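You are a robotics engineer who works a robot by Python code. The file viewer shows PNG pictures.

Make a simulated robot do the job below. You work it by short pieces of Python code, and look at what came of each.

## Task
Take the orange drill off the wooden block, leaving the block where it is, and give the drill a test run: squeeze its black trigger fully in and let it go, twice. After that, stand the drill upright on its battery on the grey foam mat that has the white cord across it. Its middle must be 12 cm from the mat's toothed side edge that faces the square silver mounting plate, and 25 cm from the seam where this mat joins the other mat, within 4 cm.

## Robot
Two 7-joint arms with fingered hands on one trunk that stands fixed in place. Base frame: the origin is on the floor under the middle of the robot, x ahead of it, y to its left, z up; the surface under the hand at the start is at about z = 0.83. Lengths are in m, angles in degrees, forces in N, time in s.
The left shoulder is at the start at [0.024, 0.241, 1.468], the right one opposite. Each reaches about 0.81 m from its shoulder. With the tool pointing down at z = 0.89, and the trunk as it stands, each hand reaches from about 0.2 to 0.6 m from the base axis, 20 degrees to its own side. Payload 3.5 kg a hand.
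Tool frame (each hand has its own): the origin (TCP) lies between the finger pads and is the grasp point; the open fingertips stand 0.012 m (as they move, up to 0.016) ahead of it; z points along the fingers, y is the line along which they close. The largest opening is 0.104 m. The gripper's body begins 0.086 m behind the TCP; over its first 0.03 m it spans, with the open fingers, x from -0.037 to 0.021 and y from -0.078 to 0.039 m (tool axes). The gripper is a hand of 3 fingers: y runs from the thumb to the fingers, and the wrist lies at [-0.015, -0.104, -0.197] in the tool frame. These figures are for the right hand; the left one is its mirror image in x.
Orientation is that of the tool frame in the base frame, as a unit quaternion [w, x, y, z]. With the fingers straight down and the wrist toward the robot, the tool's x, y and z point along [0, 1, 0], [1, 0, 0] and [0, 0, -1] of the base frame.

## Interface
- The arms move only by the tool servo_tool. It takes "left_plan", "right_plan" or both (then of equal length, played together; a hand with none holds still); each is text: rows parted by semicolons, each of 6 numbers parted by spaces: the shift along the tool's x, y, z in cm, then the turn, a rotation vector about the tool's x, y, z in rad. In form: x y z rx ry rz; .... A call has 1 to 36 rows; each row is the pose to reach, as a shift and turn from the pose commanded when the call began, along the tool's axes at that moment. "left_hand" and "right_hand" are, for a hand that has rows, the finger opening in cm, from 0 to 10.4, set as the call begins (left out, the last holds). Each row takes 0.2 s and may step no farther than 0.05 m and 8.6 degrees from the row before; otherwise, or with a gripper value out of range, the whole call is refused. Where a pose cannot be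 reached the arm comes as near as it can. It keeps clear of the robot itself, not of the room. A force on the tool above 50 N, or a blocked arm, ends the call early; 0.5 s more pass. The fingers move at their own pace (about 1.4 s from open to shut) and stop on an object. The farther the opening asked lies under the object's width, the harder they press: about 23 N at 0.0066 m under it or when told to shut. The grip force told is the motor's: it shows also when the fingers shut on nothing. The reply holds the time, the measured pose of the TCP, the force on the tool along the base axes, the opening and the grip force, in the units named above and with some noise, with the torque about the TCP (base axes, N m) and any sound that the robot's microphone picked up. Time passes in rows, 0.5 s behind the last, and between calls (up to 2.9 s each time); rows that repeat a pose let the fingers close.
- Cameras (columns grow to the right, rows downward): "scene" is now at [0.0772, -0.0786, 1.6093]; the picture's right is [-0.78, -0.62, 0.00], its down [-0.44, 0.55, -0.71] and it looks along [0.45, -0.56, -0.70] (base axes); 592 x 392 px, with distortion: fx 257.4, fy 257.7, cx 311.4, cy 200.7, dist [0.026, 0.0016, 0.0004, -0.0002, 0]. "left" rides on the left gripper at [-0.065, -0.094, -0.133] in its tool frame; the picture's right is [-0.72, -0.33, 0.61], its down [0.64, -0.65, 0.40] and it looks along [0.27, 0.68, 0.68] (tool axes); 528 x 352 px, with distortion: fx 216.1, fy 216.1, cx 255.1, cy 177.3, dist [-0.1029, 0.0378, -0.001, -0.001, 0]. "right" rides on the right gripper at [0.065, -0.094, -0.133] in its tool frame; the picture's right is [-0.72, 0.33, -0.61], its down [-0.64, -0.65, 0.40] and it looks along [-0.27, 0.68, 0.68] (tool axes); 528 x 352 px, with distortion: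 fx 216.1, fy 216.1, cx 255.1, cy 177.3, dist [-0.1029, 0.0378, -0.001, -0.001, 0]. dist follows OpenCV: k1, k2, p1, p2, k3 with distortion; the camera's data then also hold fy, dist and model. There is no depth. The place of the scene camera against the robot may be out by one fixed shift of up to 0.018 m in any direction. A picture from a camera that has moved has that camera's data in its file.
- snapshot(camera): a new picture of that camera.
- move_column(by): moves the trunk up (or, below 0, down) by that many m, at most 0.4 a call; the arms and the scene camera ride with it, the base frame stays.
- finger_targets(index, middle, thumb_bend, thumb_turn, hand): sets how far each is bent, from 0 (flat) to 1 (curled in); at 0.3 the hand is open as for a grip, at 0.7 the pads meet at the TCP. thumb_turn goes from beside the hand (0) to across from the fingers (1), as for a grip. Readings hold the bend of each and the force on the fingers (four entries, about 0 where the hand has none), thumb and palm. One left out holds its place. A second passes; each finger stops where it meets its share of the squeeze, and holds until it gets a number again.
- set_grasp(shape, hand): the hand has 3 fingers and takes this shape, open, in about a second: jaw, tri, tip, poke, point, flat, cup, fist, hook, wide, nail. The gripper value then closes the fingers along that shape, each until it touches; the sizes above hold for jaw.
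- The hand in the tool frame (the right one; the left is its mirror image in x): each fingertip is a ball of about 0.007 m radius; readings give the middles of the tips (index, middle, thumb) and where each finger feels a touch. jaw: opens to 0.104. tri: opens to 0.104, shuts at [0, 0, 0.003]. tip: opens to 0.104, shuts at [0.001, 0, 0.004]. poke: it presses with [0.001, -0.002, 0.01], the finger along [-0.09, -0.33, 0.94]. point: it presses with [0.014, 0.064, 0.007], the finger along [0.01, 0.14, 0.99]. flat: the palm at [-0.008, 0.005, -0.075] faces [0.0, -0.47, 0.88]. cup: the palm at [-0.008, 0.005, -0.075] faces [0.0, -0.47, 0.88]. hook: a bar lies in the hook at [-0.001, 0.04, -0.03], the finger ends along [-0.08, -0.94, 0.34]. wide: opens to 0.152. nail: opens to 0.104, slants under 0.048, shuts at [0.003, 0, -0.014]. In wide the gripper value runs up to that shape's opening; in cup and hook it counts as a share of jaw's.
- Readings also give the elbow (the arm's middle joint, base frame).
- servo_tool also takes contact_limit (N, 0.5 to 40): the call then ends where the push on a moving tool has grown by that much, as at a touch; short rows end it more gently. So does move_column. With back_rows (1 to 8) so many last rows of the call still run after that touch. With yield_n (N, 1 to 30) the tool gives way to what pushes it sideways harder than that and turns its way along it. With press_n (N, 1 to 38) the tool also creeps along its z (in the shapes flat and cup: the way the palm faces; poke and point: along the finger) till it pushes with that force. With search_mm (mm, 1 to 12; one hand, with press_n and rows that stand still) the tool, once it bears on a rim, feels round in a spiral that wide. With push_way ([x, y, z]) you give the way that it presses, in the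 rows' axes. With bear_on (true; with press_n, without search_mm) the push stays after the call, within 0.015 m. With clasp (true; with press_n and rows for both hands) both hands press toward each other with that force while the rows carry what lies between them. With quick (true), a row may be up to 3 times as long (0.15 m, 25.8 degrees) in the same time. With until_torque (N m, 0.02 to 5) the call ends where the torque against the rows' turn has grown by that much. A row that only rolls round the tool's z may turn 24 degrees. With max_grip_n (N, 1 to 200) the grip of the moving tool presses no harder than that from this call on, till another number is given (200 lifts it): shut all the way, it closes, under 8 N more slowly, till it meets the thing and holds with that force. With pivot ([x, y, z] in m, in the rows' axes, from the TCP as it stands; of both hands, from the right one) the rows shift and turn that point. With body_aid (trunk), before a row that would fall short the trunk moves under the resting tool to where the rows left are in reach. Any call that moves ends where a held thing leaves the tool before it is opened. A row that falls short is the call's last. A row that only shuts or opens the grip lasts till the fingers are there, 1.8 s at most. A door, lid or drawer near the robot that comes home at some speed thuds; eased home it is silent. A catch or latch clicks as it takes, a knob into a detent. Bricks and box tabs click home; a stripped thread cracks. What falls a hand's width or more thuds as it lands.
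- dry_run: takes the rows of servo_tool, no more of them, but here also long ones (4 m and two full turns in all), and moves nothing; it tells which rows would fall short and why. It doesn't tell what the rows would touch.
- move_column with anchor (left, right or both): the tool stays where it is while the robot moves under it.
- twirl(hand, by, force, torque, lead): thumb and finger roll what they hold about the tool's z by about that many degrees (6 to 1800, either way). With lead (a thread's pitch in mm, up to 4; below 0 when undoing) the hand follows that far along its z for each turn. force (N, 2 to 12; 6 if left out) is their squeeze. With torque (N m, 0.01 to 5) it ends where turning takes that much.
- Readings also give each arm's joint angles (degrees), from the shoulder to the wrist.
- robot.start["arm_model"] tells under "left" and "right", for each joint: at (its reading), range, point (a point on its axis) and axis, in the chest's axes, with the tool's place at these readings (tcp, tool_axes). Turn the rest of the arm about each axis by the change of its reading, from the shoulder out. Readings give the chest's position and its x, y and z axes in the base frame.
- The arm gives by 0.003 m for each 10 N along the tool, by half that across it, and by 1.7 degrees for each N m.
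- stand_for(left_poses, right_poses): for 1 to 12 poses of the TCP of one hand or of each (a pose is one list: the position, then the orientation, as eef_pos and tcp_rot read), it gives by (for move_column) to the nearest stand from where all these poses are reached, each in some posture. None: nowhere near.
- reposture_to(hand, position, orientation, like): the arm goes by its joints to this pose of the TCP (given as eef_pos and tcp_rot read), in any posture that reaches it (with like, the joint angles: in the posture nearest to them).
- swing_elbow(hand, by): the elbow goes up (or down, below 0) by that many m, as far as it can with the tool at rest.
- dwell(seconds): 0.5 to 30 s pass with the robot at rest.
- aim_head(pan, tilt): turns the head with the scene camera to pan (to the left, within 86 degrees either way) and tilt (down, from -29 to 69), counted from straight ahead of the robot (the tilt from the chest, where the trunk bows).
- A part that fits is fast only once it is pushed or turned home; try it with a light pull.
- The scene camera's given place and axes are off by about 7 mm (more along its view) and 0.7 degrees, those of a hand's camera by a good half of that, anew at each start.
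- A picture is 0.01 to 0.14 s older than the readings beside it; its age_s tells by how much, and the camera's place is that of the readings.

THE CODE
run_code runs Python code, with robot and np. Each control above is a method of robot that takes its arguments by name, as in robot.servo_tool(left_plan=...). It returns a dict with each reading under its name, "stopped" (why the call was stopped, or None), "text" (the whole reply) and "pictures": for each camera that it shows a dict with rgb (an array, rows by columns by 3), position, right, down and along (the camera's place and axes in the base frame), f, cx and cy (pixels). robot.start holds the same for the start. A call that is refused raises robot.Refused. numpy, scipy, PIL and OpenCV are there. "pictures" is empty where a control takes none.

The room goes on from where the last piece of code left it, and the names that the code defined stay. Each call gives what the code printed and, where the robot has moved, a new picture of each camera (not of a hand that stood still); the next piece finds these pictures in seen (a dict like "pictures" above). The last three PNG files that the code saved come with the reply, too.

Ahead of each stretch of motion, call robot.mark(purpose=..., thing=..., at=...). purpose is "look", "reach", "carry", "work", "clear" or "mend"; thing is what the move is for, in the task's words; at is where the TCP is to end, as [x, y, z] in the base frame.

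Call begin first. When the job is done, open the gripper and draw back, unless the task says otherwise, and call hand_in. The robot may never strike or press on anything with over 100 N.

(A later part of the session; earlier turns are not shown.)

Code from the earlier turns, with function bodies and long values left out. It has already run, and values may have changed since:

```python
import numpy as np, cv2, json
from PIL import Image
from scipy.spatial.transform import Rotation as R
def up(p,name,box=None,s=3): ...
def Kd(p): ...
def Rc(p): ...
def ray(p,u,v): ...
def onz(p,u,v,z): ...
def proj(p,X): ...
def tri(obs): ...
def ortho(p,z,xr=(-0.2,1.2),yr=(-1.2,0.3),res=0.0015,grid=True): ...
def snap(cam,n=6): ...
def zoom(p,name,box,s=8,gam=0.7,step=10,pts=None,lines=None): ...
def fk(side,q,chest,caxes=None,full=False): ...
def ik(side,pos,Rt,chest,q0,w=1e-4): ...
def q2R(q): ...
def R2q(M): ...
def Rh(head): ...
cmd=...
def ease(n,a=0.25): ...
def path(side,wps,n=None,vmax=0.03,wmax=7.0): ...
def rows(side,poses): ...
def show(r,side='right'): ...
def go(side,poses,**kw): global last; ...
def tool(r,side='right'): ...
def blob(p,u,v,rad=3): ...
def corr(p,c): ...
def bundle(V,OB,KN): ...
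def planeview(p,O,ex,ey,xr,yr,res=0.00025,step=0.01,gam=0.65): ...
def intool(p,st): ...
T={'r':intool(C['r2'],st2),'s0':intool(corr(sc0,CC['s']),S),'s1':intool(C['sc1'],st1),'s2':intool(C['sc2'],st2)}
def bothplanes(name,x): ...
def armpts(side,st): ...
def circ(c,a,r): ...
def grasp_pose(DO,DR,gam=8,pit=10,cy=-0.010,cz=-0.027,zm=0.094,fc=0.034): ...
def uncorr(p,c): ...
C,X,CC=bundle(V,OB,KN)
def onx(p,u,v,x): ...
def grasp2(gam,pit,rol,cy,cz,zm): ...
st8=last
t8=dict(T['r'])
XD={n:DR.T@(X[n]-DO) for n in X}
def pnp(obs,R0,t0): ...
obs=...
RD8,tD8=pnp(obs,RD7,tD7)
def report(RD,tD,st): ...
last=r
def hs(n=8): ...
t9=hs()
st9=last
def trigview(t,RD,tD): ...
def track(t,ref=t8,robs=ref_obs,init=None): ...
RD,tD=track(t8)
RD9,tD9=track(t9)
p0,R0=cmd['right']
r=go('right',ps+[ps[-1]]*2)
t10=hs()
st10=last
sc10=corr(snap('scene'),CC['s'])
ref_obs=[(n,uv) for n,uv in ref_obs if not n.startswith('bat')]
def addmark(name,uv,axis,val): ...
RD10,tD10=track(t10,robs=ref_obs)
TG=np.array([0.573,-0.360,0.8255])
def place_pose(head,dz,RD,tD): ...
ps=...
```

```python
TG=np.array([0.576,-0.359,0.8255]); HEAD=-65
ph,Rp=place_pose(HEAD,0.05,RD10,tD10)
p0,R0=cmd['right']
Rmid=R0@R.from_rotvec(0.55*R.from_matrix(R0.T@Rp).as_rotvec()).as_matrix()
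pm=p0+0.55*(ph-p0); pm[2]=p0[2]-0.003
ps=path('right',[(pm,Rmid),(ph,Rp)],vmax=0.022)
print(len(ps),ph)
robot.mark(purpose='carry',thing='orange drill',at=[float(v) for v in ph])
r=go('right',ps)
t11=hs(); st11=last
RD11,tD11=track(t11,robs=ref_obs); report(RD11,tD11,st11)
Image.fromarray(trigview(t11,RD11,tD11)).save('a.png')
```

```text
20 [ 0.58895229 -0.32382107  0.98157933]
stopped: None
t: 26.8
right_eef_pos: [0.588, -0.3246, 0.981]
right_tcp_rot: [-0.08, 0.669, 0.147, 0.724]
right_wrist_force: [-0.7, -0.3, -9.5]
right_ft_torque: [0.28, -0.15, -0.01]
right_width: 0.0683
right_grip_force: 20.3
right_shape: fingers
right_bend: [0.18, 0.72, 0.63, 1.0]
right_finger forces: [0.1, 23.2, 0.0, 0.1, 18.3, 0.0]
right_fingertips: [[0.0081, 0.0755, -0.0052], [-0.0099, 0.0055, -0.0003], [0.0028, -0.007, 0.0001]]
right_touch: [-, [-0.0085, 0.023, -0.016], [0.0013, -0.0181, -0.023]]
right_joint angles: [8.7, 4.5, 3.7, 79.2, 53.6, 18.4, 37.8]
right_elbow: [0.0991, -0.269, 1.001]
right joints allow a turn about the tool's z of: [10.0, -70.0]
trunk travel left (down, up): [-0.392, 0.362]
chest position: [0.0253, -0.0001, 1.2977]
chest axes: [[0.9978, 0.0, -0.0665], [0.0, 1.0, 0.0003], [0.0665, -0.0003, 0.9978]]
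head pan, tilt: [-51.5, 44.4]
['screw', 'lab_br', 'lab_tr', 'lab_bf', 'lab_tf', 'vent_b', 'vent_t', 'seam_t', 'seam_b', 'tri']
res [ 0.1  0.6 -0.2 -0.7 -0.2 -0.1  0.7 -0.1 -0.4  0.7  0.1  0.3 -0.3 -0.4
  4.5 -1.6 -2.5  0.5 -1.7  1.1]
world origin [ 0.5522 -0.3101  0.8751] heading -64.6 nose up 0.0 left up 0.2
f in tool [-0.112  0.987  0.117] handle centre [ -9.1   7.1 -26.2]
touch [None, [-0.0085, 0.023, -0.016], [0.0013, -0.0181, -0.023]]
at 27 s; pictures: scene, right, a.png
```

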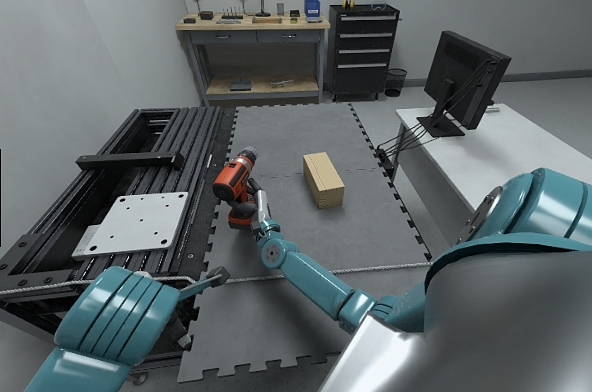

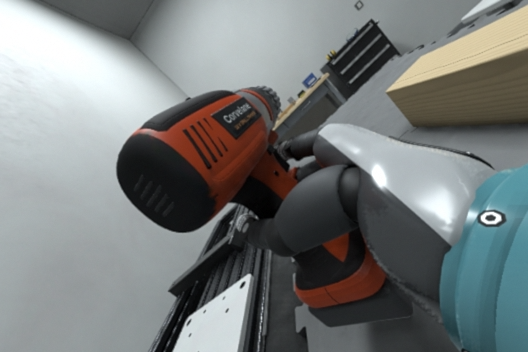

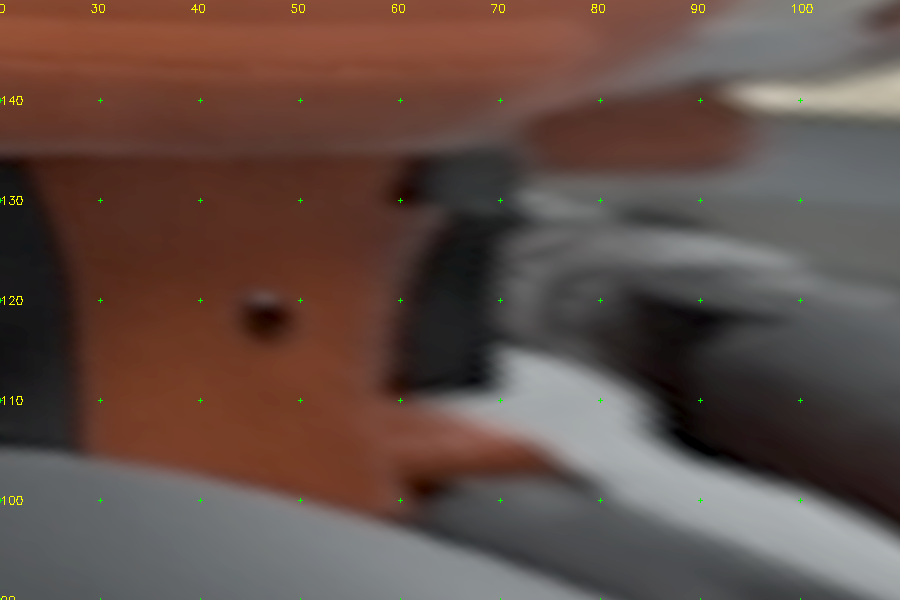

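```python
robot.mark(purpose='work',thing='black trigger',at=[float(v) for v in ph])
r=robot.finger_targets(index=0.66,hand='right'); last=r; show(r)
t12=hs(); st12=last
RD12,tD12=track(t12,robs=ref_obs); report(RD12,tD12,st12)
for pt in st12['right_touch']:
    if pt is not None: print((RD12.T@(np.array(pt)-tD12)*1000).round(1))
Image.fromarray(trigview(t12,RD12,tD12)).save('a.png')
zoom(t12,'b.png',(245,130,335,205),s=12,gam=0.5,step=5)
```

```text
stopped: None
t: 28.0
right_eef_pos: [0.588, -0.3248, 0.9809]
right_tcp_rot: [-0.08, 0.669, 0.147, 0.724]
right_wrist_force: [-0.8, -0.4, -9.1]
right_mean force: [0.29, 0.09, -8.68]
right_ft_torque: [0.27, -0.2, -0.04]
right_width: 0.0417
right_grip_force: 24.6
right_shape: fingers
right_bend: [0.39, 0.72, 0.65, 1.0]
right_finger forces: [8.8, 18.5, 0.1, 0.0, 22.4, 0.0]
right_fingertips: [[0.0115, 0.0457, 0.0059], [-0.01, 0.0045, 0.0], [0.0014, -0.01, 0.0013]]
right_touch: [[0.013, 0.0388, -0.0282], [-0.009, 0.0222, -0.0173], [-0.0007, -0.0182, -0.0245]]
right_joint angles: [8.7, 4.5, 3.8, 79.2, 53.6, 18.3, 37.8]
right_elbow: [0.0991, -0.269, 1.001]
trunk travel left (down, up): [-0.392, 0.362]
chest position: [0.0254, -0.0002, 1.2977]
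chest axes: [[0.9978, 0.0, -0.0665], [0.0, 1.0, 0.0004], [0.0665, -0.0004, 0.9978]]
head pan, tilt: [-51.5, 44.4]
heard: click
['screw', 'lab_br', 'lab_tr', 'lab_bf', 'lab_tf', 'vent_b', 'vent_t', 'seam_t', 'seam_b', 'tri']
res [ 0.5  0.7  0.  -0.5 -0.3  0.4  0.9 -0.5 -0.8  0.9  0.1 -0.  -0.5 -0.5
  2.8 -1.7 -1.9  0.2 -0.6  1.4]
world origin [ 0.5447 -0.3172  0.8745] heading -63.6 nose up 1.9 left up -5.1
f in tool [-0.081  0.987  0.135] handle centre [ -9.    7.  -26.6]
touch [[0.013, 0.0388, -0.0282], [-0.009, 0.0222, -0.0173], [-0.0007, -0.0182, -0.0245]]
[ 62.9  -9.2 119.4]
[49.7  6.9 98.2]
[  8.2   4.6 102.9]
at 29 s; pictures: scene, right, a.png, b.png
```

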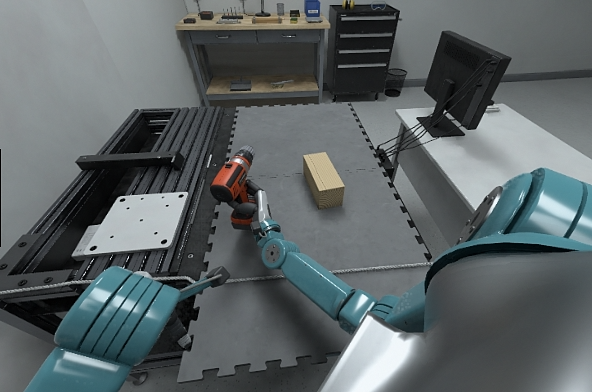

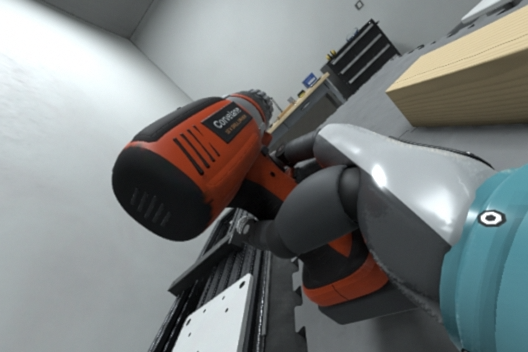

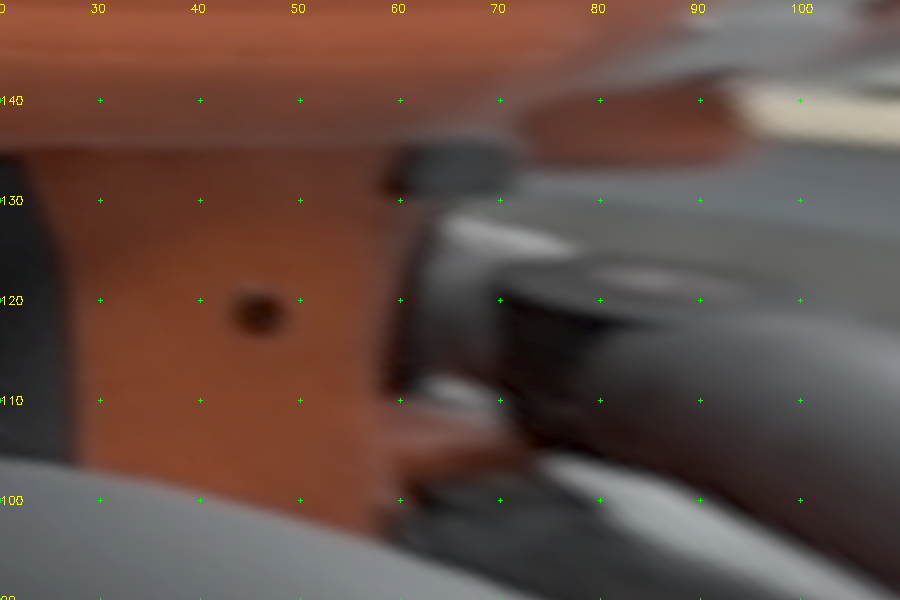

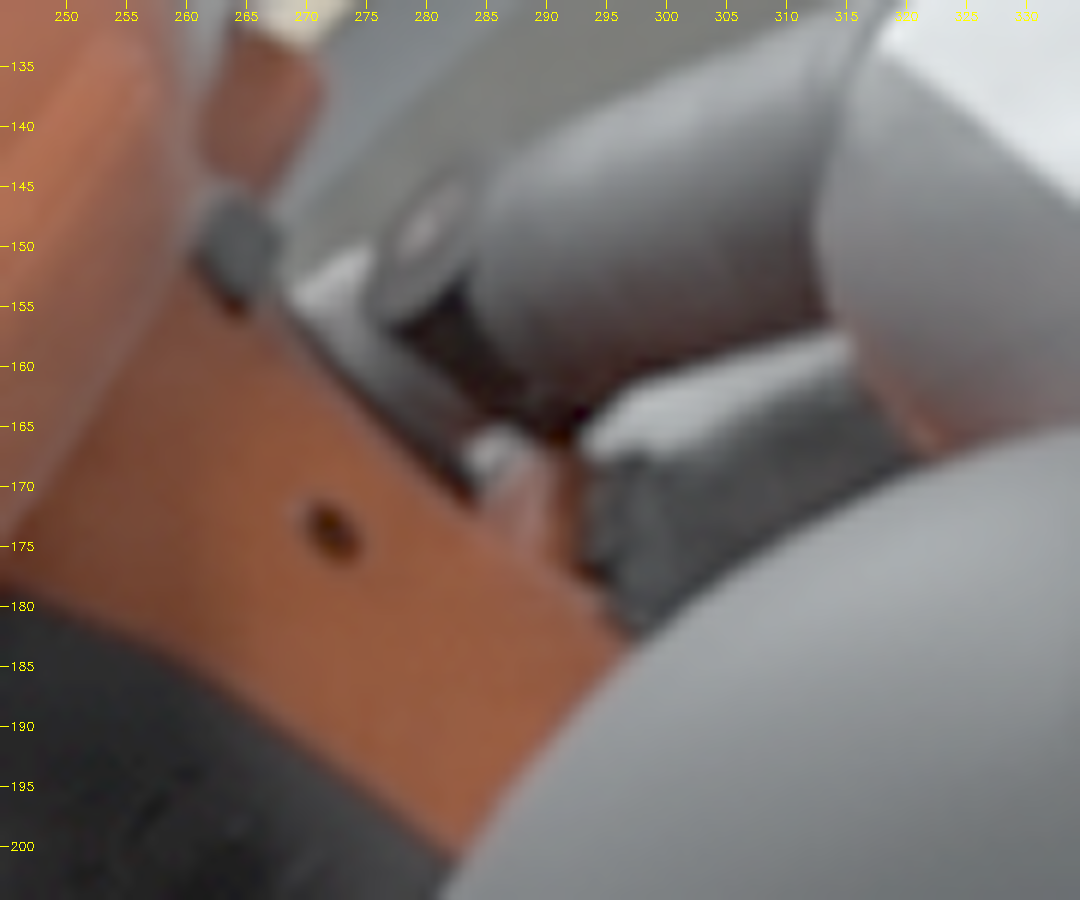

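```python
r=robot.finger_targets(index=0.66,hand='right'); last=r; show(r)
t13=hs(); st13=last
ref_obs=[(n,uv) for n,uv in ref_obs if n!='seam_t']
def analyse(t,st,name='a.png'):
    RD,tD=track(t,robs=ref_obs); report(RD,tD,st)
    for pt in st.get('right_touch') or []:
        if pt is not None: print((RD.T@(np.array(pt)-tD)*1000).round(1))
    Image.fromarray(trigview(t,RD,tD)).save(name); return RD,tD
RD12,tD12=analyse(t12,st12,'a.png')
RD13,tD13=analyse(t13,st13,'b.png')
```

```text
stopped: None
t: 31.8
right_eef_pos: [0.588, -0.3248, 0.9809]
right_tcp_rot: [-0.08, 0.669, 0.147, 0.724]
right_wrist_force: [-0.4, 0.3, -9.1]
right_mean force: [-0.17, -0.2, -9.02]
right_ft_torque: [0.3, -0.14, 0.01]
right_width: 0.0394
right_grip_force: 25.4
right_shape: fingers
right_bend: [0.41, 0.72, 0.63, 1.0]
right_finger forces: [5.9, 22.7, 0.0, 0.1, 21.5, 0.0]
right_fingertips: [[0.0061, 0.0452, 0.0042], [-0.01, 0.0045, 0.0], [0.002, -0.009, -0.0008]]
right_touch: [[0.0087, 0.0421, -0.0295], [-0.0087, 0.0219, -0.017], [0.001, -0.0185, -0.0242]]
right_joint angles: [8.7, 4.5, 3.8, 79.2, 53.6, 18.3, 37.8]
right_elbow: [0.0991, -0.269, 1.001]
trunk travel left (down, up): [-0.392, 0.362]
chest position: [0.0254, -0.0002, 1.2977]
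chest axes: [[0.9978, 0.0, -0.0665], [0.0, 1.0, 0.0004], [0.0665, -0.0004, 0.9978]]
head pan, tilt: [-51.5, 44.4]
['screw', 'lab_br', 'lab_tr', 'lab_bf', 'lab_tf', 'vent_b', 'vent_t', 'seam_b', 'tri']
res [ 0.8  0.3  0.  -0.6 -0.4  0.5  0.9 -0.6 -0.9  1.   0.3 -0.1 -0.4 -0.2
 -0.6 -0.6  0.3  0.6]
world origin [ 0.5438 -0.3182  0.8744] heading -63.7 nose up 1.9 left up -5.6
f in tool [-0.08   0.988  0.134] handle centre [ -9.1   7.4 -27. ]
touch [[0.013, 0.0388, -0.0282], [-0.009, 0.0222, -0.0173], [-0.0007, -0.0182, -0.0245]]
[ 62.6  -8.9 119.5]
[49.4  7.3 98.5]
[  7.9   4.9 103.2]
['screw', 'lab_br', 'lab_tr', 'lab_bf', 'lab_tf', 'vent_b', 'vent_t', 'seam_b', 'tri']
res [ 0.5  0.  -0.2 -0.7 -0.4  0.3  0.8 -0.4 -0.7  0.9  0.4  0.  -0.2 -0.
 -0.5 -0.4  0.3  0.5]
world origin [ 0.5481 -0.3138  0.874 ] heading -63.6 nose up 0.8 left up -1.9
f in tool [-0.099  0.986  0.135] handle centre [ -9.7   7.2 -27.4]
touch [[0.0087, 0.0421, -0.0295], [-0.0087, 0.0219, -0.017], [0.001, -0.0185, -0.0242]]
[ 65.9  -8.5 117. ]
[49.3  8.1 99.2]
[  7.6   6.  104.6]
at 33 s; pictures: scene, right, a.png, b.png
```

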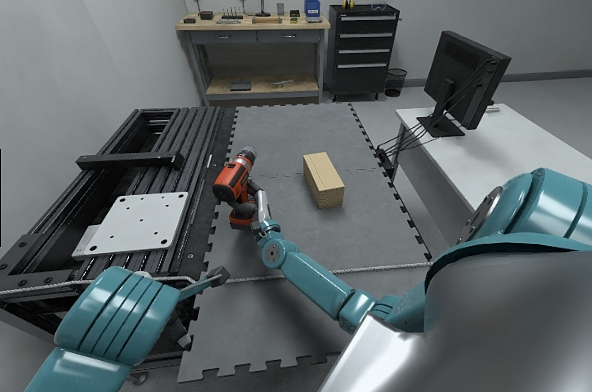

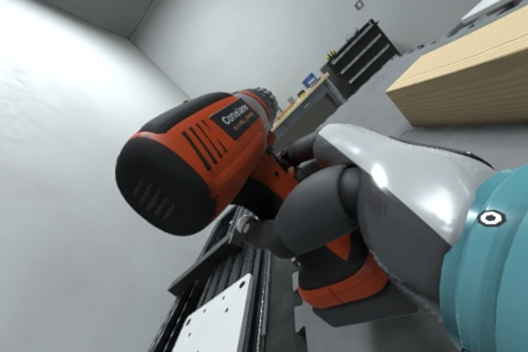

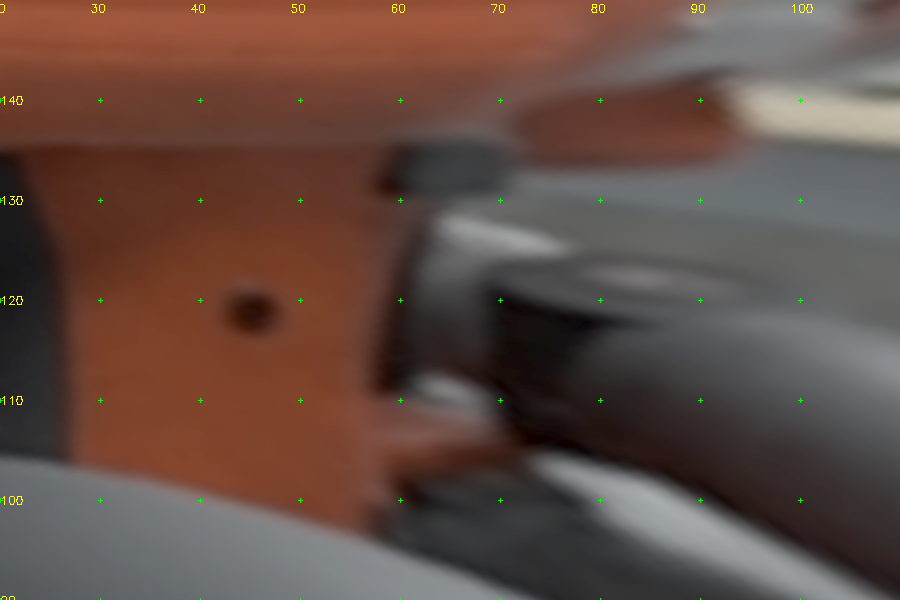

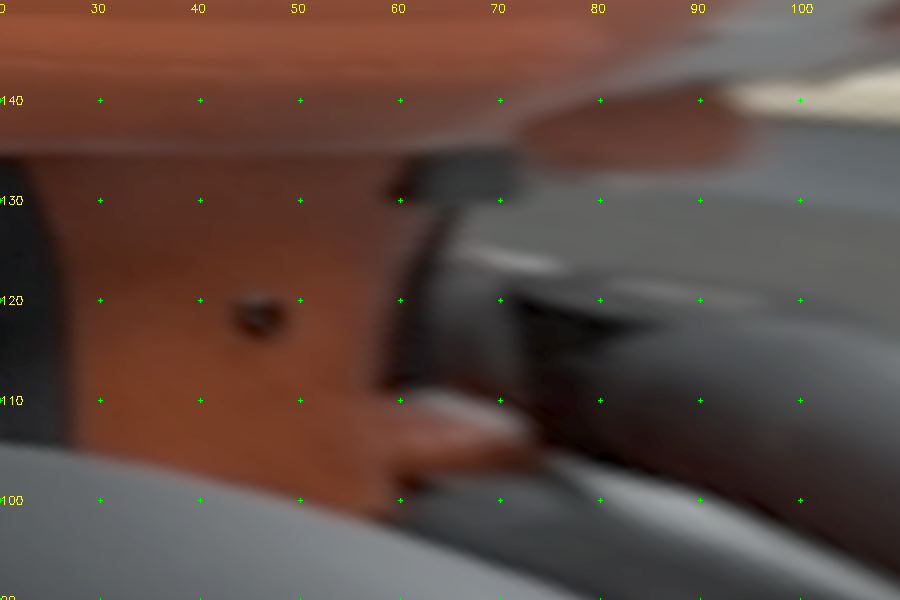

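```python
RD11,tD11=track(t11,robs=ref_obs)
def tv2(t,RD,tD):
    im=planeview(t,tD-0.009*RD[:,1],RD[:,0],RD[:,2],(0.038,0.084),(0.098,0.138),res=0.00008,step=0.005,gam=0.45); return im
ims=[tv2(t11,RD11,tD11),tv2(t8,RD8,tD8),tv2(t12,RD12,tD12),tv2(t13,RD13,tD13)]
Image.fromarray(np.vstack([np.hstack(ims[:2]),np.hstack(ims[2:])])).save('a.png')
zoom(t13,'b.png',(245,130,335,205),s=12,gam=0.5,step=5)
```

```text
['screw', 'lab_br', 'lab_tr', 'lab_bf', 'lab_tf', 'vent_b', 'vent_t', 'seam_b', 'tri']
res [ 0.7  0.2 -0.2 -0.8 -0.3  0.1  0.7 -0.3 -0.6  0.8  0.3  0.2 -0.3 -0.1
 -0.3 -0.2  0.   0.1]
at 33 s; pictures: a.png, b.png
```

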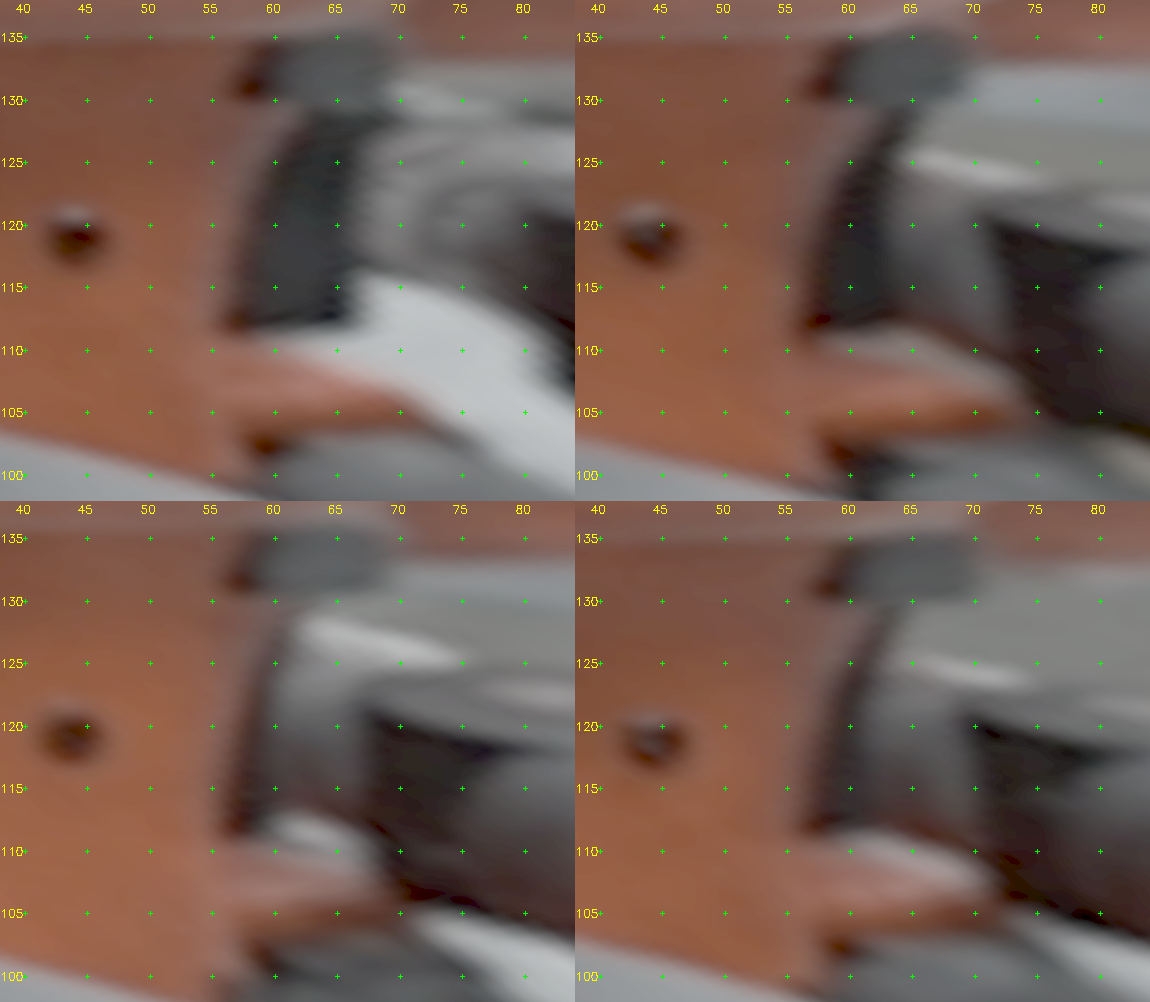

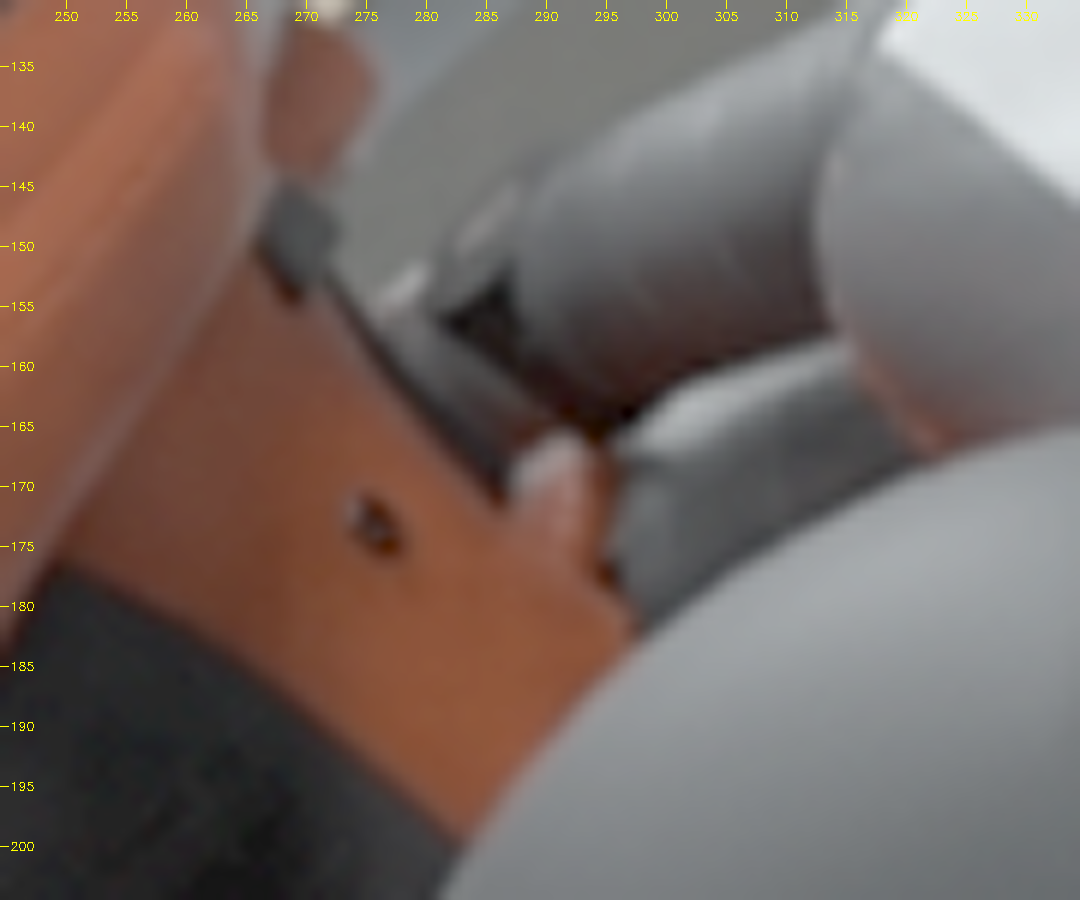

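```python
r=robot.dwell(seconds=0.5); last=r; show(r)
t14=hs(); st14=last
RD14,tD14=analyse(t14,st14,'b.png')
Image.fromarray(np.hstack([tv2(t13,RD13,tD13),tv2(t14,RD14,tD14)])).save('b.png')
```

```text
stopped: None
t: 35.0
right_eef_pos: [0.588, -0.3248, 0.9809]
right_tcp_rot: [-0.08, 0.669, 0.147, 0.724]
right_wrist_force: [-0.3, 0.5, -9.3]
right_mean force: [0.05, -0.09, -8.39]
right_ft_torque: [0.28, -0.14, 0.05]
right_width: 0.0394
right_grip_force: 25.1
right_shape: fingers
right_bend: [0.41, 0.72, 0.63, 1.0]
right_finger forces: [6.1, 22.5, 0.0, 0.0, 21.6, 0.0]
right_fingertips: [[0.0061, 0.0452, 0.0042], [-0.01, 0.0045, 0.0], [0.002, -0.009, -0.0008]]
right_touch: [[0.0096, 0.0422, -0.0304], [-0.0087, 0.022, -0.0164], [0.0008, -0.0181, -0.0237]]
right_joint angles: [8.7, 4.5, 3.8, 79.2, 53.6, 18.3, 37.8]
right_elbow: [0.0991, -0.269, 1.001]
trunk travel left (down, up): [-0.392, 0.362]
chest position: [0.0254, -0.0002, 1.2977]
chest axes: [[0.9978, 0.0, -0.0665], [0.0, 1.0, 0.0004], [0.0665, -0.0004, 0.9978]]
head pan, tilt: [-51.5, 44.4]
['screw', 'lab_br', 'lab_tr', 'lab_bf', 'lab_tf', 'vent_b', 'vent_t', 'seam_b', 'tri']
res [ 0.5 -0.1 -0.2 -0.8 -0.4  0.2  0.8 -0.4 -0.7  0.9  0.4  0.  -0.2 -0.
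 -0.5 -0.4  0.2  0.5]
world origin [ 0.5481 -0.3138  0.874 ] heading -63.6 nose up 0.8 left up -1.9
f in tool [-0.099  0.986  0.134] handle centre [ -9.7   7.2 -27.5]
touch [[0.0096, 0.0422, -0.0304], [-0.0087, 0.022, -0.0164], [0.0008, -0.0181, -0.0237]]
[ 65.8  -9.4 117.9]
[49.5  8.7 99.2]
[  8.1   6.5 104.5]
at 36 s; pictures: scene, b.png
```

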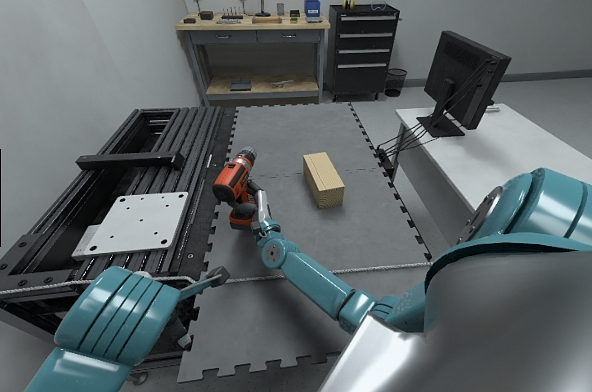

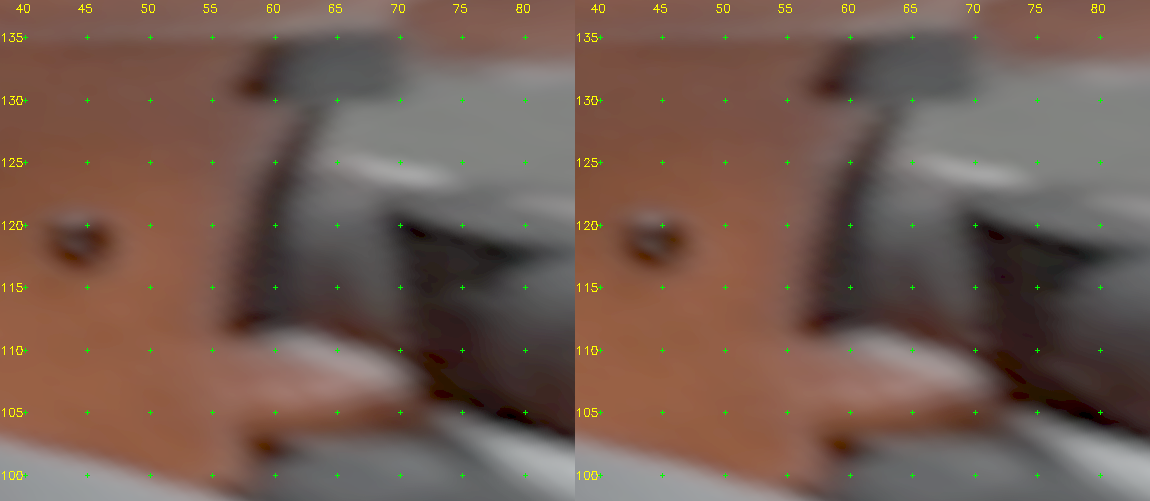

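```python
r=robot.finger_targets(index=0.7,hand='right'); last=r; show(r)
t15=hs(4); st15=last
RD15,tD15=analyse(t15,st15,'b.png')
Image.fromarray(np.hstack([tv2(t12,RD12,tD12),tv2(t15,RD15,tD15)])).save('b.png')
```

```text
stopped: None
t: 38.7
right_eef_pos: [0.588, -0.3248, 0.9809]
right_tcp_rot: [-0.08, 0.669, 0.147, 0.724]
right_wrist_force: [0.0, -0.4, -8.2]
right_mean force: [-0.21, 0.06, -9.33]
right_ft_torque: [0.25, -0.18, 0.02]
right_width: 0.034
right_grip_force: 25.6
right_shape: fingers
right_bend: [0.45, 0.72, 0.64, 1.0]
right_finger forces: [7.8, 21.5, 0.1, 0.0, 22.7, 0.0]
right_fingertips: [[0.0057, 0.0394, 0.0045], [-0.01, 0.0045, 0.0], [0.0017, -0.0105, 0.0009]]
right_touch: [[0.0095, 0.0387, -0.0299], [-0.0094, 0.0223, -0.0165], [0.0003, -0.0178, -0.0237]]
right_joint angles: [8.7, 4.5, 3.8, 79.2, 53.6, 18.3, 37.8]
right_elbow: [0.0991, -0.269, 1.001]
trunk travel left (down, up): [-0.392, 0.362]
chest position: [0.0254, -0.0002, 1.2977]
chest axes: [[0.9978, 0.0, -0.0665], [0.0, 1.0, 0.0004], [0.0665, -0.0004, 0.9978]]
head pan, tilt: [-51.5, 44.4]
['screw', 'lab_br', 'lab_tr', 'lab_bf', 'lab_tf', 'vent_b', 'vent_t', 'seam_b', 'tri']
res [ 0.7  0.4 -0.1 -0.6 -0.5  0.3  1.  -0.5 -0.8  0.9  0.4 -0.  -0.4 -0.2
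 -0.4 -0.4  0.1  0.3]
world origin [ 0.5472 -0.3145  0.8738] heading -63.4 nose up 1.1 left up -2.5
f in tool [-0.095  0.986  0.138] handle centre [ -9.7   7.  -27.4]
touch [[0.0095, 0.0387, -0.0299], [-0.0094, 0.0223, -0.0165], [0.0003, -0.0178, -0.0237]]
[ 62.6  -8.8 117.4]
[50.1  8.5 98.7]
[  8.6   6.4 104.3]
at 39 s; pictures: scene, right, b.png
```

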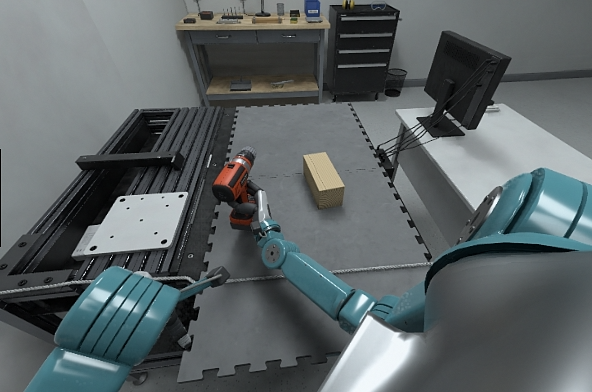

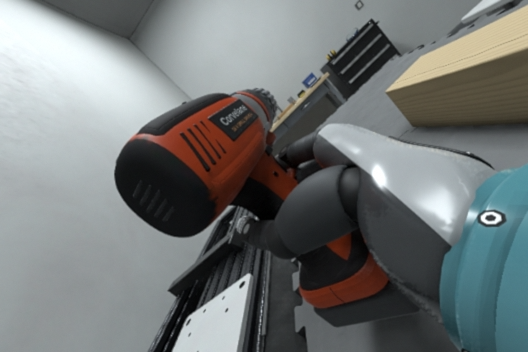

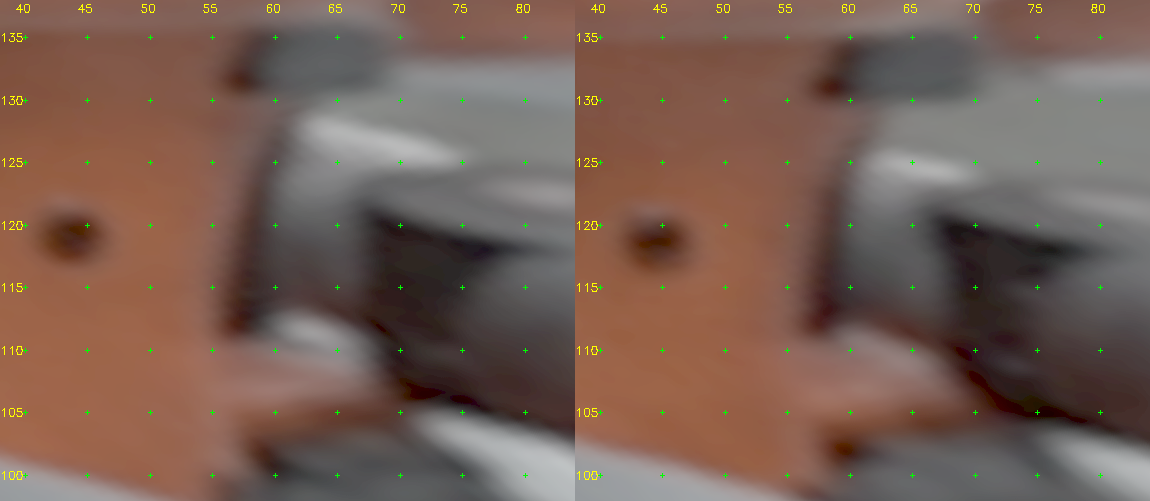

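```python
r=robot.finger_targets(index=0.7,hand='right'); last=r; show(r)
t16=hs(4); st16=last
RD16,tD16=analyse(t16,st16,'b.png')
Image.fromarray(np.hstack([tv2(t15,RD15,tD15),tv2(t16,RD16,tD16)])).save('b.png')
```

```text
stopped: None
t: 42.0
right_eef_pos: [0.588, -0.3248, 0.9809]
right_tcp_rot: [-0.08, 0.669, 0.147, 0.724]
right_wrist_force: [-0.3, -0.6, -9.7]
right_mean force: [0.12, -0.06, -9.09]
right_ft_torque: [0.29, -0.13, 0.01]
right_width: 0.0304
right_grip_force: 27.7
right_shape: fingers
right_bend: [0.49, 0.72, 0.64, 1.0]
right_finger forces: [10.1, 20.1, 0.1, 0.0, 24.4, 0.1]
right_fingertips: [[0.0067, 0.0355, 0.0044], [-0.0098, 0.003, -0.0006], [0.0017, -0.0105, 0.0009]]
right_touch: [[0.0104, 0.0384, -0.0291], [-0.0091, 0.0227, -0.0167], [0.0014, -0.0183, -0.0235]]
right_joint angles: [8.7, 4.5, 3.8, 79.2, 53.6, 18.3, 37.8]
right_elbow: [0.0991, -0.269, 1.001]
trunk travel left (down, up): [-0.392, 0.362]
chest position: [0.0254, -0.0002, 1.2977]
chest axes: [[0.9978, 0.0, -0.0665], [0.0, 1.0, 0.0004], [0.0665, -0.0004, 0.9978]]
head pan, tilt: [-51.5, 44.4]
['screw', 'lab_br', 'lab_tr', 'lab_bf', 'lab_tf', 'vent_b', 'vent_t', 'seam_b', 'tri']
res [ 0.6  0.1 -0.  -0.6 -0.4  0.4  0.9 -0.6 -0.8  1.   0.4 -0.1 -0.3 -0.1
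 -0.6 -0.4  0.3  0.5]
world origin [ 0.5469 -0.3152  0.8737] heading -63.5 nose up 1.4 left up -2.9
f in tool [-0.09   0.987  0.137] handle centre [ -9.7   7.  -27.4]
touch [[0.0104, 0.0384, -0.0291], [-0.0091, 0.0227, -0.0167], [0.0014, -0.0183, -0.0235]]
[ 62.5  -8.1 118.1]
[50.4  8.2 98.9]
[  8.1   6.5 105.5]
at 42 s; pictures: scene, right, b.png
```

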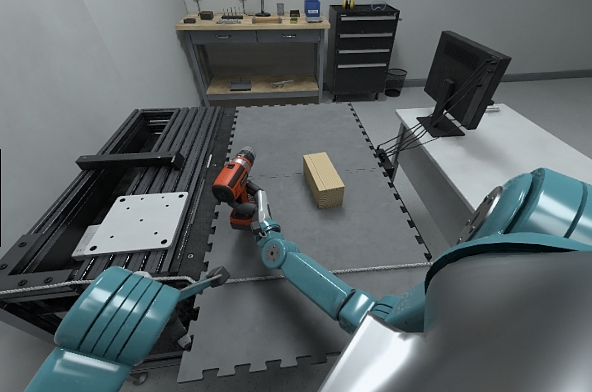

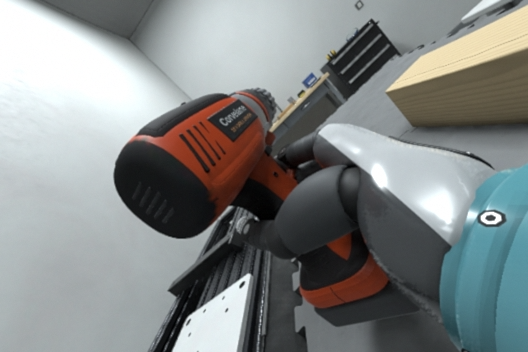

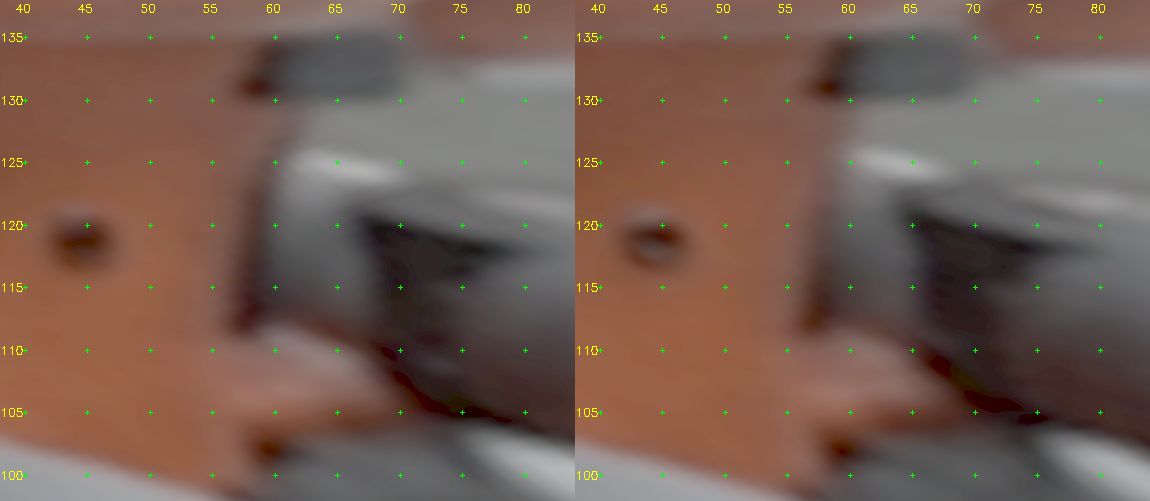

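```python
r=robot.finger_targets(index=0.18,hand='right'); last=r; show(r)
t17=hs(4); st17=last
RD17,tD17=analyse(t17,st17,'b.png')
Image.fromarray(np.hstack([tv2(t11,RD11,tD11),tv2(t17,RD17,tD17)])).save('b.png')
```

```text
stopped: None
t: 45.4
right_eef_pos: [0.588, -0.3248, 0.9809]
right_tcp_rot: [-0.08, 0.669, 0.147, 0.724]
right_wrist_force: [0.2, 0.3, -8.6]
right_mean force: [-0.11, 0.1, -8.88]
right_ft_torque: [0.3, -0.17, 0.0]
right_width: 0.0671
right_grip_force: 21.5
right_shape: fingers
right_bend: [0.2, 0.72, 0.64, 1.0]
right_finger forces: [0.0, 24.2, 0.1, 0.1, 19.0, 0.0]
right_fingertips: [[0.0132, 0.0741, -0.0059], [-0.0098, 0.0037, 0.0], [0.0018, -0.0067, 0.0002]]
right_touch: [-, [-0.0087, 0.0231, -0.0178], [0.0004, -0.0168, -0.0236]]
right_joint angles: [8.7, 4.5, 3.8, 79.2, 53.6, 18.3, 37.8]
right_elbow: [0.0991, -0.269, 1.001]
trunk travel left (down, up): [-0.392, 0.362]
chest position: [0.0254, -0.0002, 1.2977]
chest axes: [[0.9978, 0.0, -0.0666], [0.0, 1.0, 0.0004], [0.0666, -0.0004, 0.9978]]
head pan, tilt: [-51.5, 44.4]
['screw', 'lab_br', 'lab_tr', 'lab_bf', 'lab_tf', 'vent_b', 'vent_t', 'seam_b', 'tri']
res [ 0.7  0.3 -0.1 -0.6 -0.5  0.3  1.  -0.4 -0.7  0.8  0.5  0.  -0.4 -0.3
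 -0.5 -0.3  0.2  0.2]
world origin [ 0.548  -0.3138  0.8743] heading -63.4 nose up 0.5 left up -1.6
f in tool [-0.105  0.985  0.137] handle centre [ -9.5   7.8 -27.8]
touch [None, [-0.0087, 0.0231, -0.0178], [0.0004, -0.0168, -0.0236]]
[49.8  7.6 99.1]
[  8.8   7.  103.9]
at 45 s; pictures: scene, right, b.png
```

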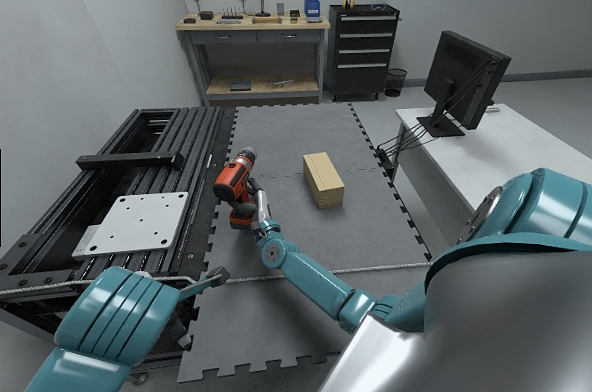

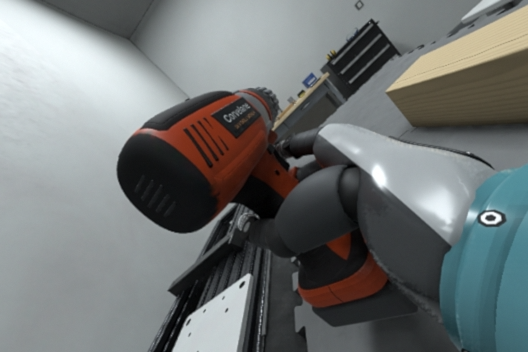

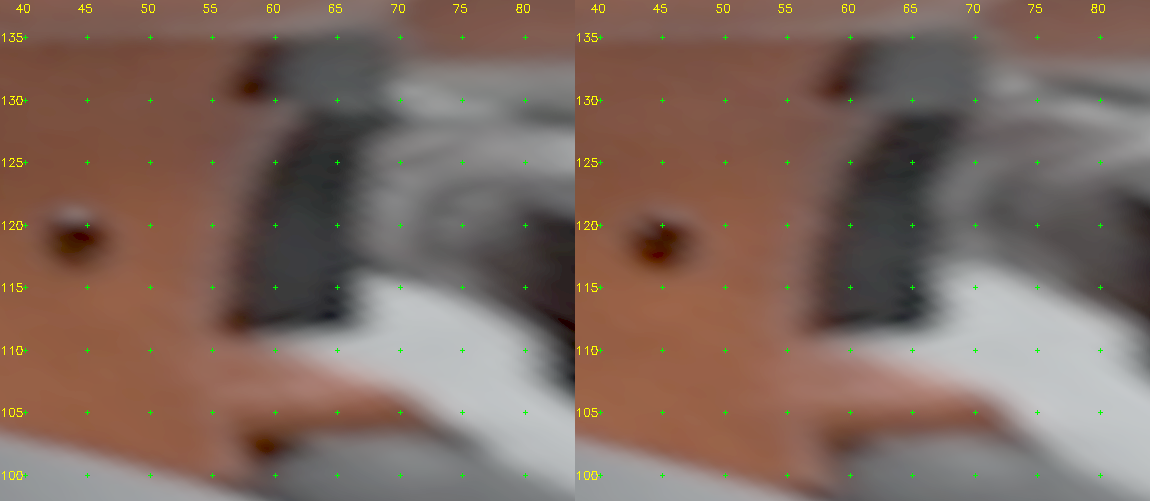

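```python
r=robot.finger_targets(index=0.7,hand='right'); last=r; show(r)
t18=hs(4); st18=last
RD18,tD18=analyse(t18,st18,'b.png')
Image.fromarray(np.hstack([tv2(t16,RD16,tD16),tv2(t18,RD18,tD18)])).save('b.png')
```

```text
stopped: None
t: 46.6
right_eef_pos: [0.588, -0.3248, 0.9809]
right_tcp_rot: [-0.08, 0.669, 0.147, 0.724]
right_wrist_force: [0.5, 0.1, -8.3]
right_mean force: [0.27, 0.1, -8.96]
right_ft_torque: [0.26, -0.13, 0.02]
right_width: 0.0425
right_grip_force: 25.1
right_shape: fingers
right_bend: [0.38, 0.72, 0.65, 1.0]
right_finger forces: [7.8, 20.0, 0.1, 0.0, 22.2, 0.0]
right_fingertips: [[0.0128, 0.0484, 0.0033], [-0.0098, 0.0037, 0.0], [0.0009, -0.0077, 0.0011]]
right_touch: [[0.0137, 0.0419, -0.0276], [-0.0091, 0.0227, -0.0171], [-0.0006, -0.0177, -0.0246]]
right_joint angles: [8.7, 4.5, 3.8, 79.2, 53.6, 18.3, 37.8]
right_elbow: [0.0991, -0.269, 1.001]
trunk travel left (down, up): [-0.392, 0.362]
chest position: [0.0254, -0.0002, 1.2977]
chest axes: [[0.9978, 0.0, -0.0665], [0.0, 1.0, 0.0004], [0.0665, -0.0004, 0.9978]]
head pan, tilt: [-51.5, 44.4]
heard: click
['screw', 'lab_br', 'lab_tr', 'lab_bf', 'lab_tf', 'vent_b', 'vent_t', 'seam_b', 'tri']
res [ 0.6  0.2 -0.  -0.7 -0.4  0.6  0.7 -0.7 -0.7  1.   0.3 -0.3 -0.3 -0.1
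 -0.7 -0.8  0.6  0.9]
world origin [ 0.5436 -0.3186  0.8741] heading -62.7 nose up 1.6 left up -5.1
f in tool [-0.086  0.985  0.151] handle centre [ -9.5   8.1 -27.6]
touch [[0.0137, 0.0419, -0.0276], [-0.0091, 0.0227, -0.0171], [-0.0006, -0.0177, -0.0246]]
[ 64.8  -8.5 121.1]
[49.4  7.9 98.9]
[  7.8   5.9 103.6]
at 47 s; pictures: scene, right, b.png
```

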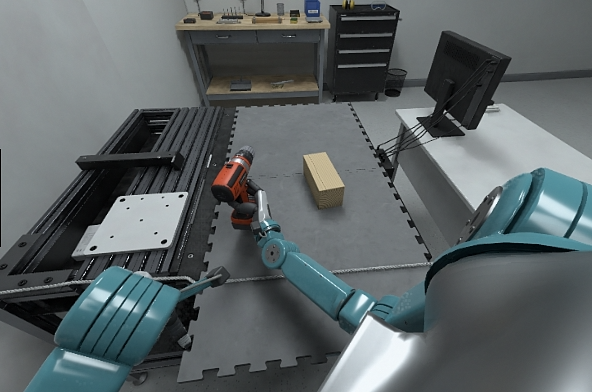

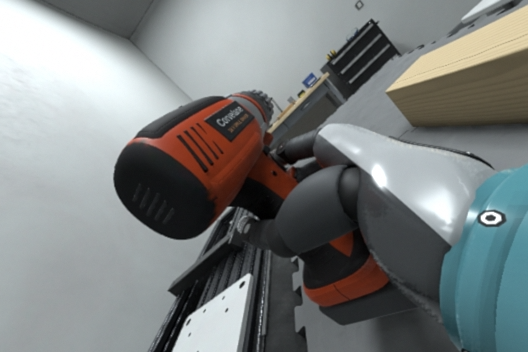

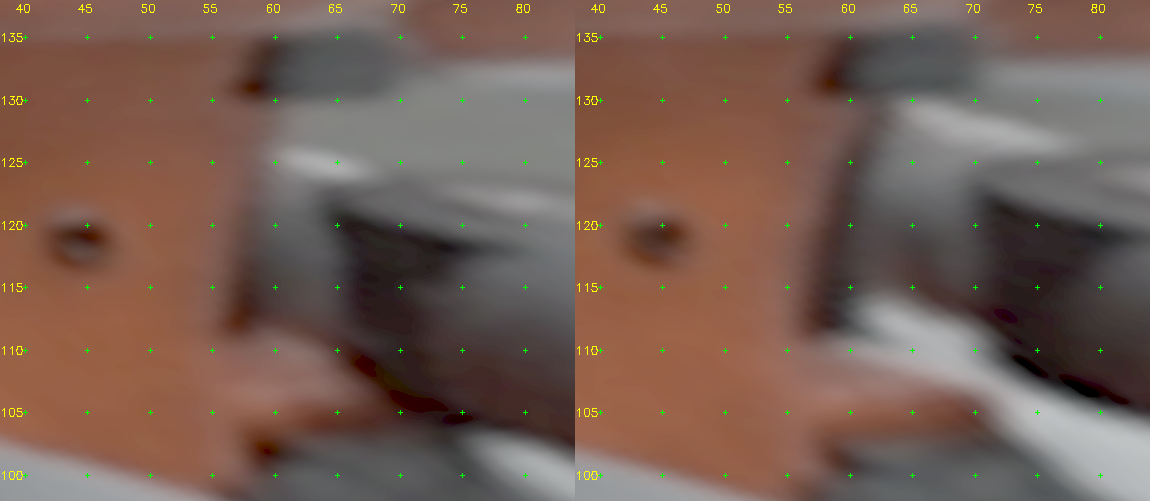

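```python
for k in range(4):
    r=robot.finger_targets(index=0.7,hand='right'); last=r
    print(r['t'],r['stopped'],r['right_bend'],r['right_finger forces'],r['right_fingertips'][0],r.get('right_touch'),[l for l in r['text'].split('\n') if 'heard' in l])
    if r['right_finger forces'][0]>9.5 or r['stopped'] or r['right_finger forces'][1]<12: break
t19=hs(4); st19=last
RD19,tD19=analyse(t19,st19,'b.png')
Image.fromarray(np.hstack([tv2(t16,RD16,tD16),tv2(t19,RD19,tD19)])).save('b.png')
```

```text
49.9 None [0.43, 0.72, 0.65, 1.0] [7.7, 21.0, 0.0, 0.1, 22.3, 0.1] [0.0063, 0.0415, 0.004] [[0.01, 0.0401, -0.0287], [-0.009, 0.0231, -0.0167], [-0.0002, -0.0181, -0.0248]] []
50.8 None [0.47, 0.72, 0.65, 1.0] [8.6, 21.2, 0.1, 0.1, 23.1, 0.0] [0.0063, 0.0363, 0.0041] [[0.0104, 0.0378, -0.0302], [-0.0088, 0.0222, -0.0167], [-0.0001, -0.0183, -0.0248]] []
51.7 None [0.49, 0.73, 0.64, 1.0] [11.5, 20.3, 0.0, 0.1, 24.5, 0.1] [0.0069, 0.0348, 0.0054] [[0.0101, 0.0368, -0.0295], [-0.009, 0.0212, -0.0171], [-0.0003, -0.0184, -0.0251]] []
['screw', 'lab_br', 'lab_tr', 'lab_bf', 'lab_tf', 'vent_b', 'vent_t', 'seam_b', 'tri']
res [ 0.5  0.1  0.  -0.5 -0.5  0.5  0.9 -0.8 -0.9  1.   0.4 -0.2 -0.3 -0.2
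 -0.6 -0.6  0.4  0.8]
world origin [ 0.5448 -0.3163  0.8727] heading -63.0 nose up 1.6 left up -3.8
f in tool [-0.086  0.986  0.146] handle centre [-10.6   6.5 -28.1]
touch [[0.0101, 0.0368, -0.0295], [-0.009, 0.0212, -0.0171], [-0.0003, -0.0184, -0.0251]]
[ 61.3  -8.4 118.4]
[49.4  8.3 99.9]
[  8.5   5.7 104.9]
at 52 s; pictures: scene, right, b.png
```

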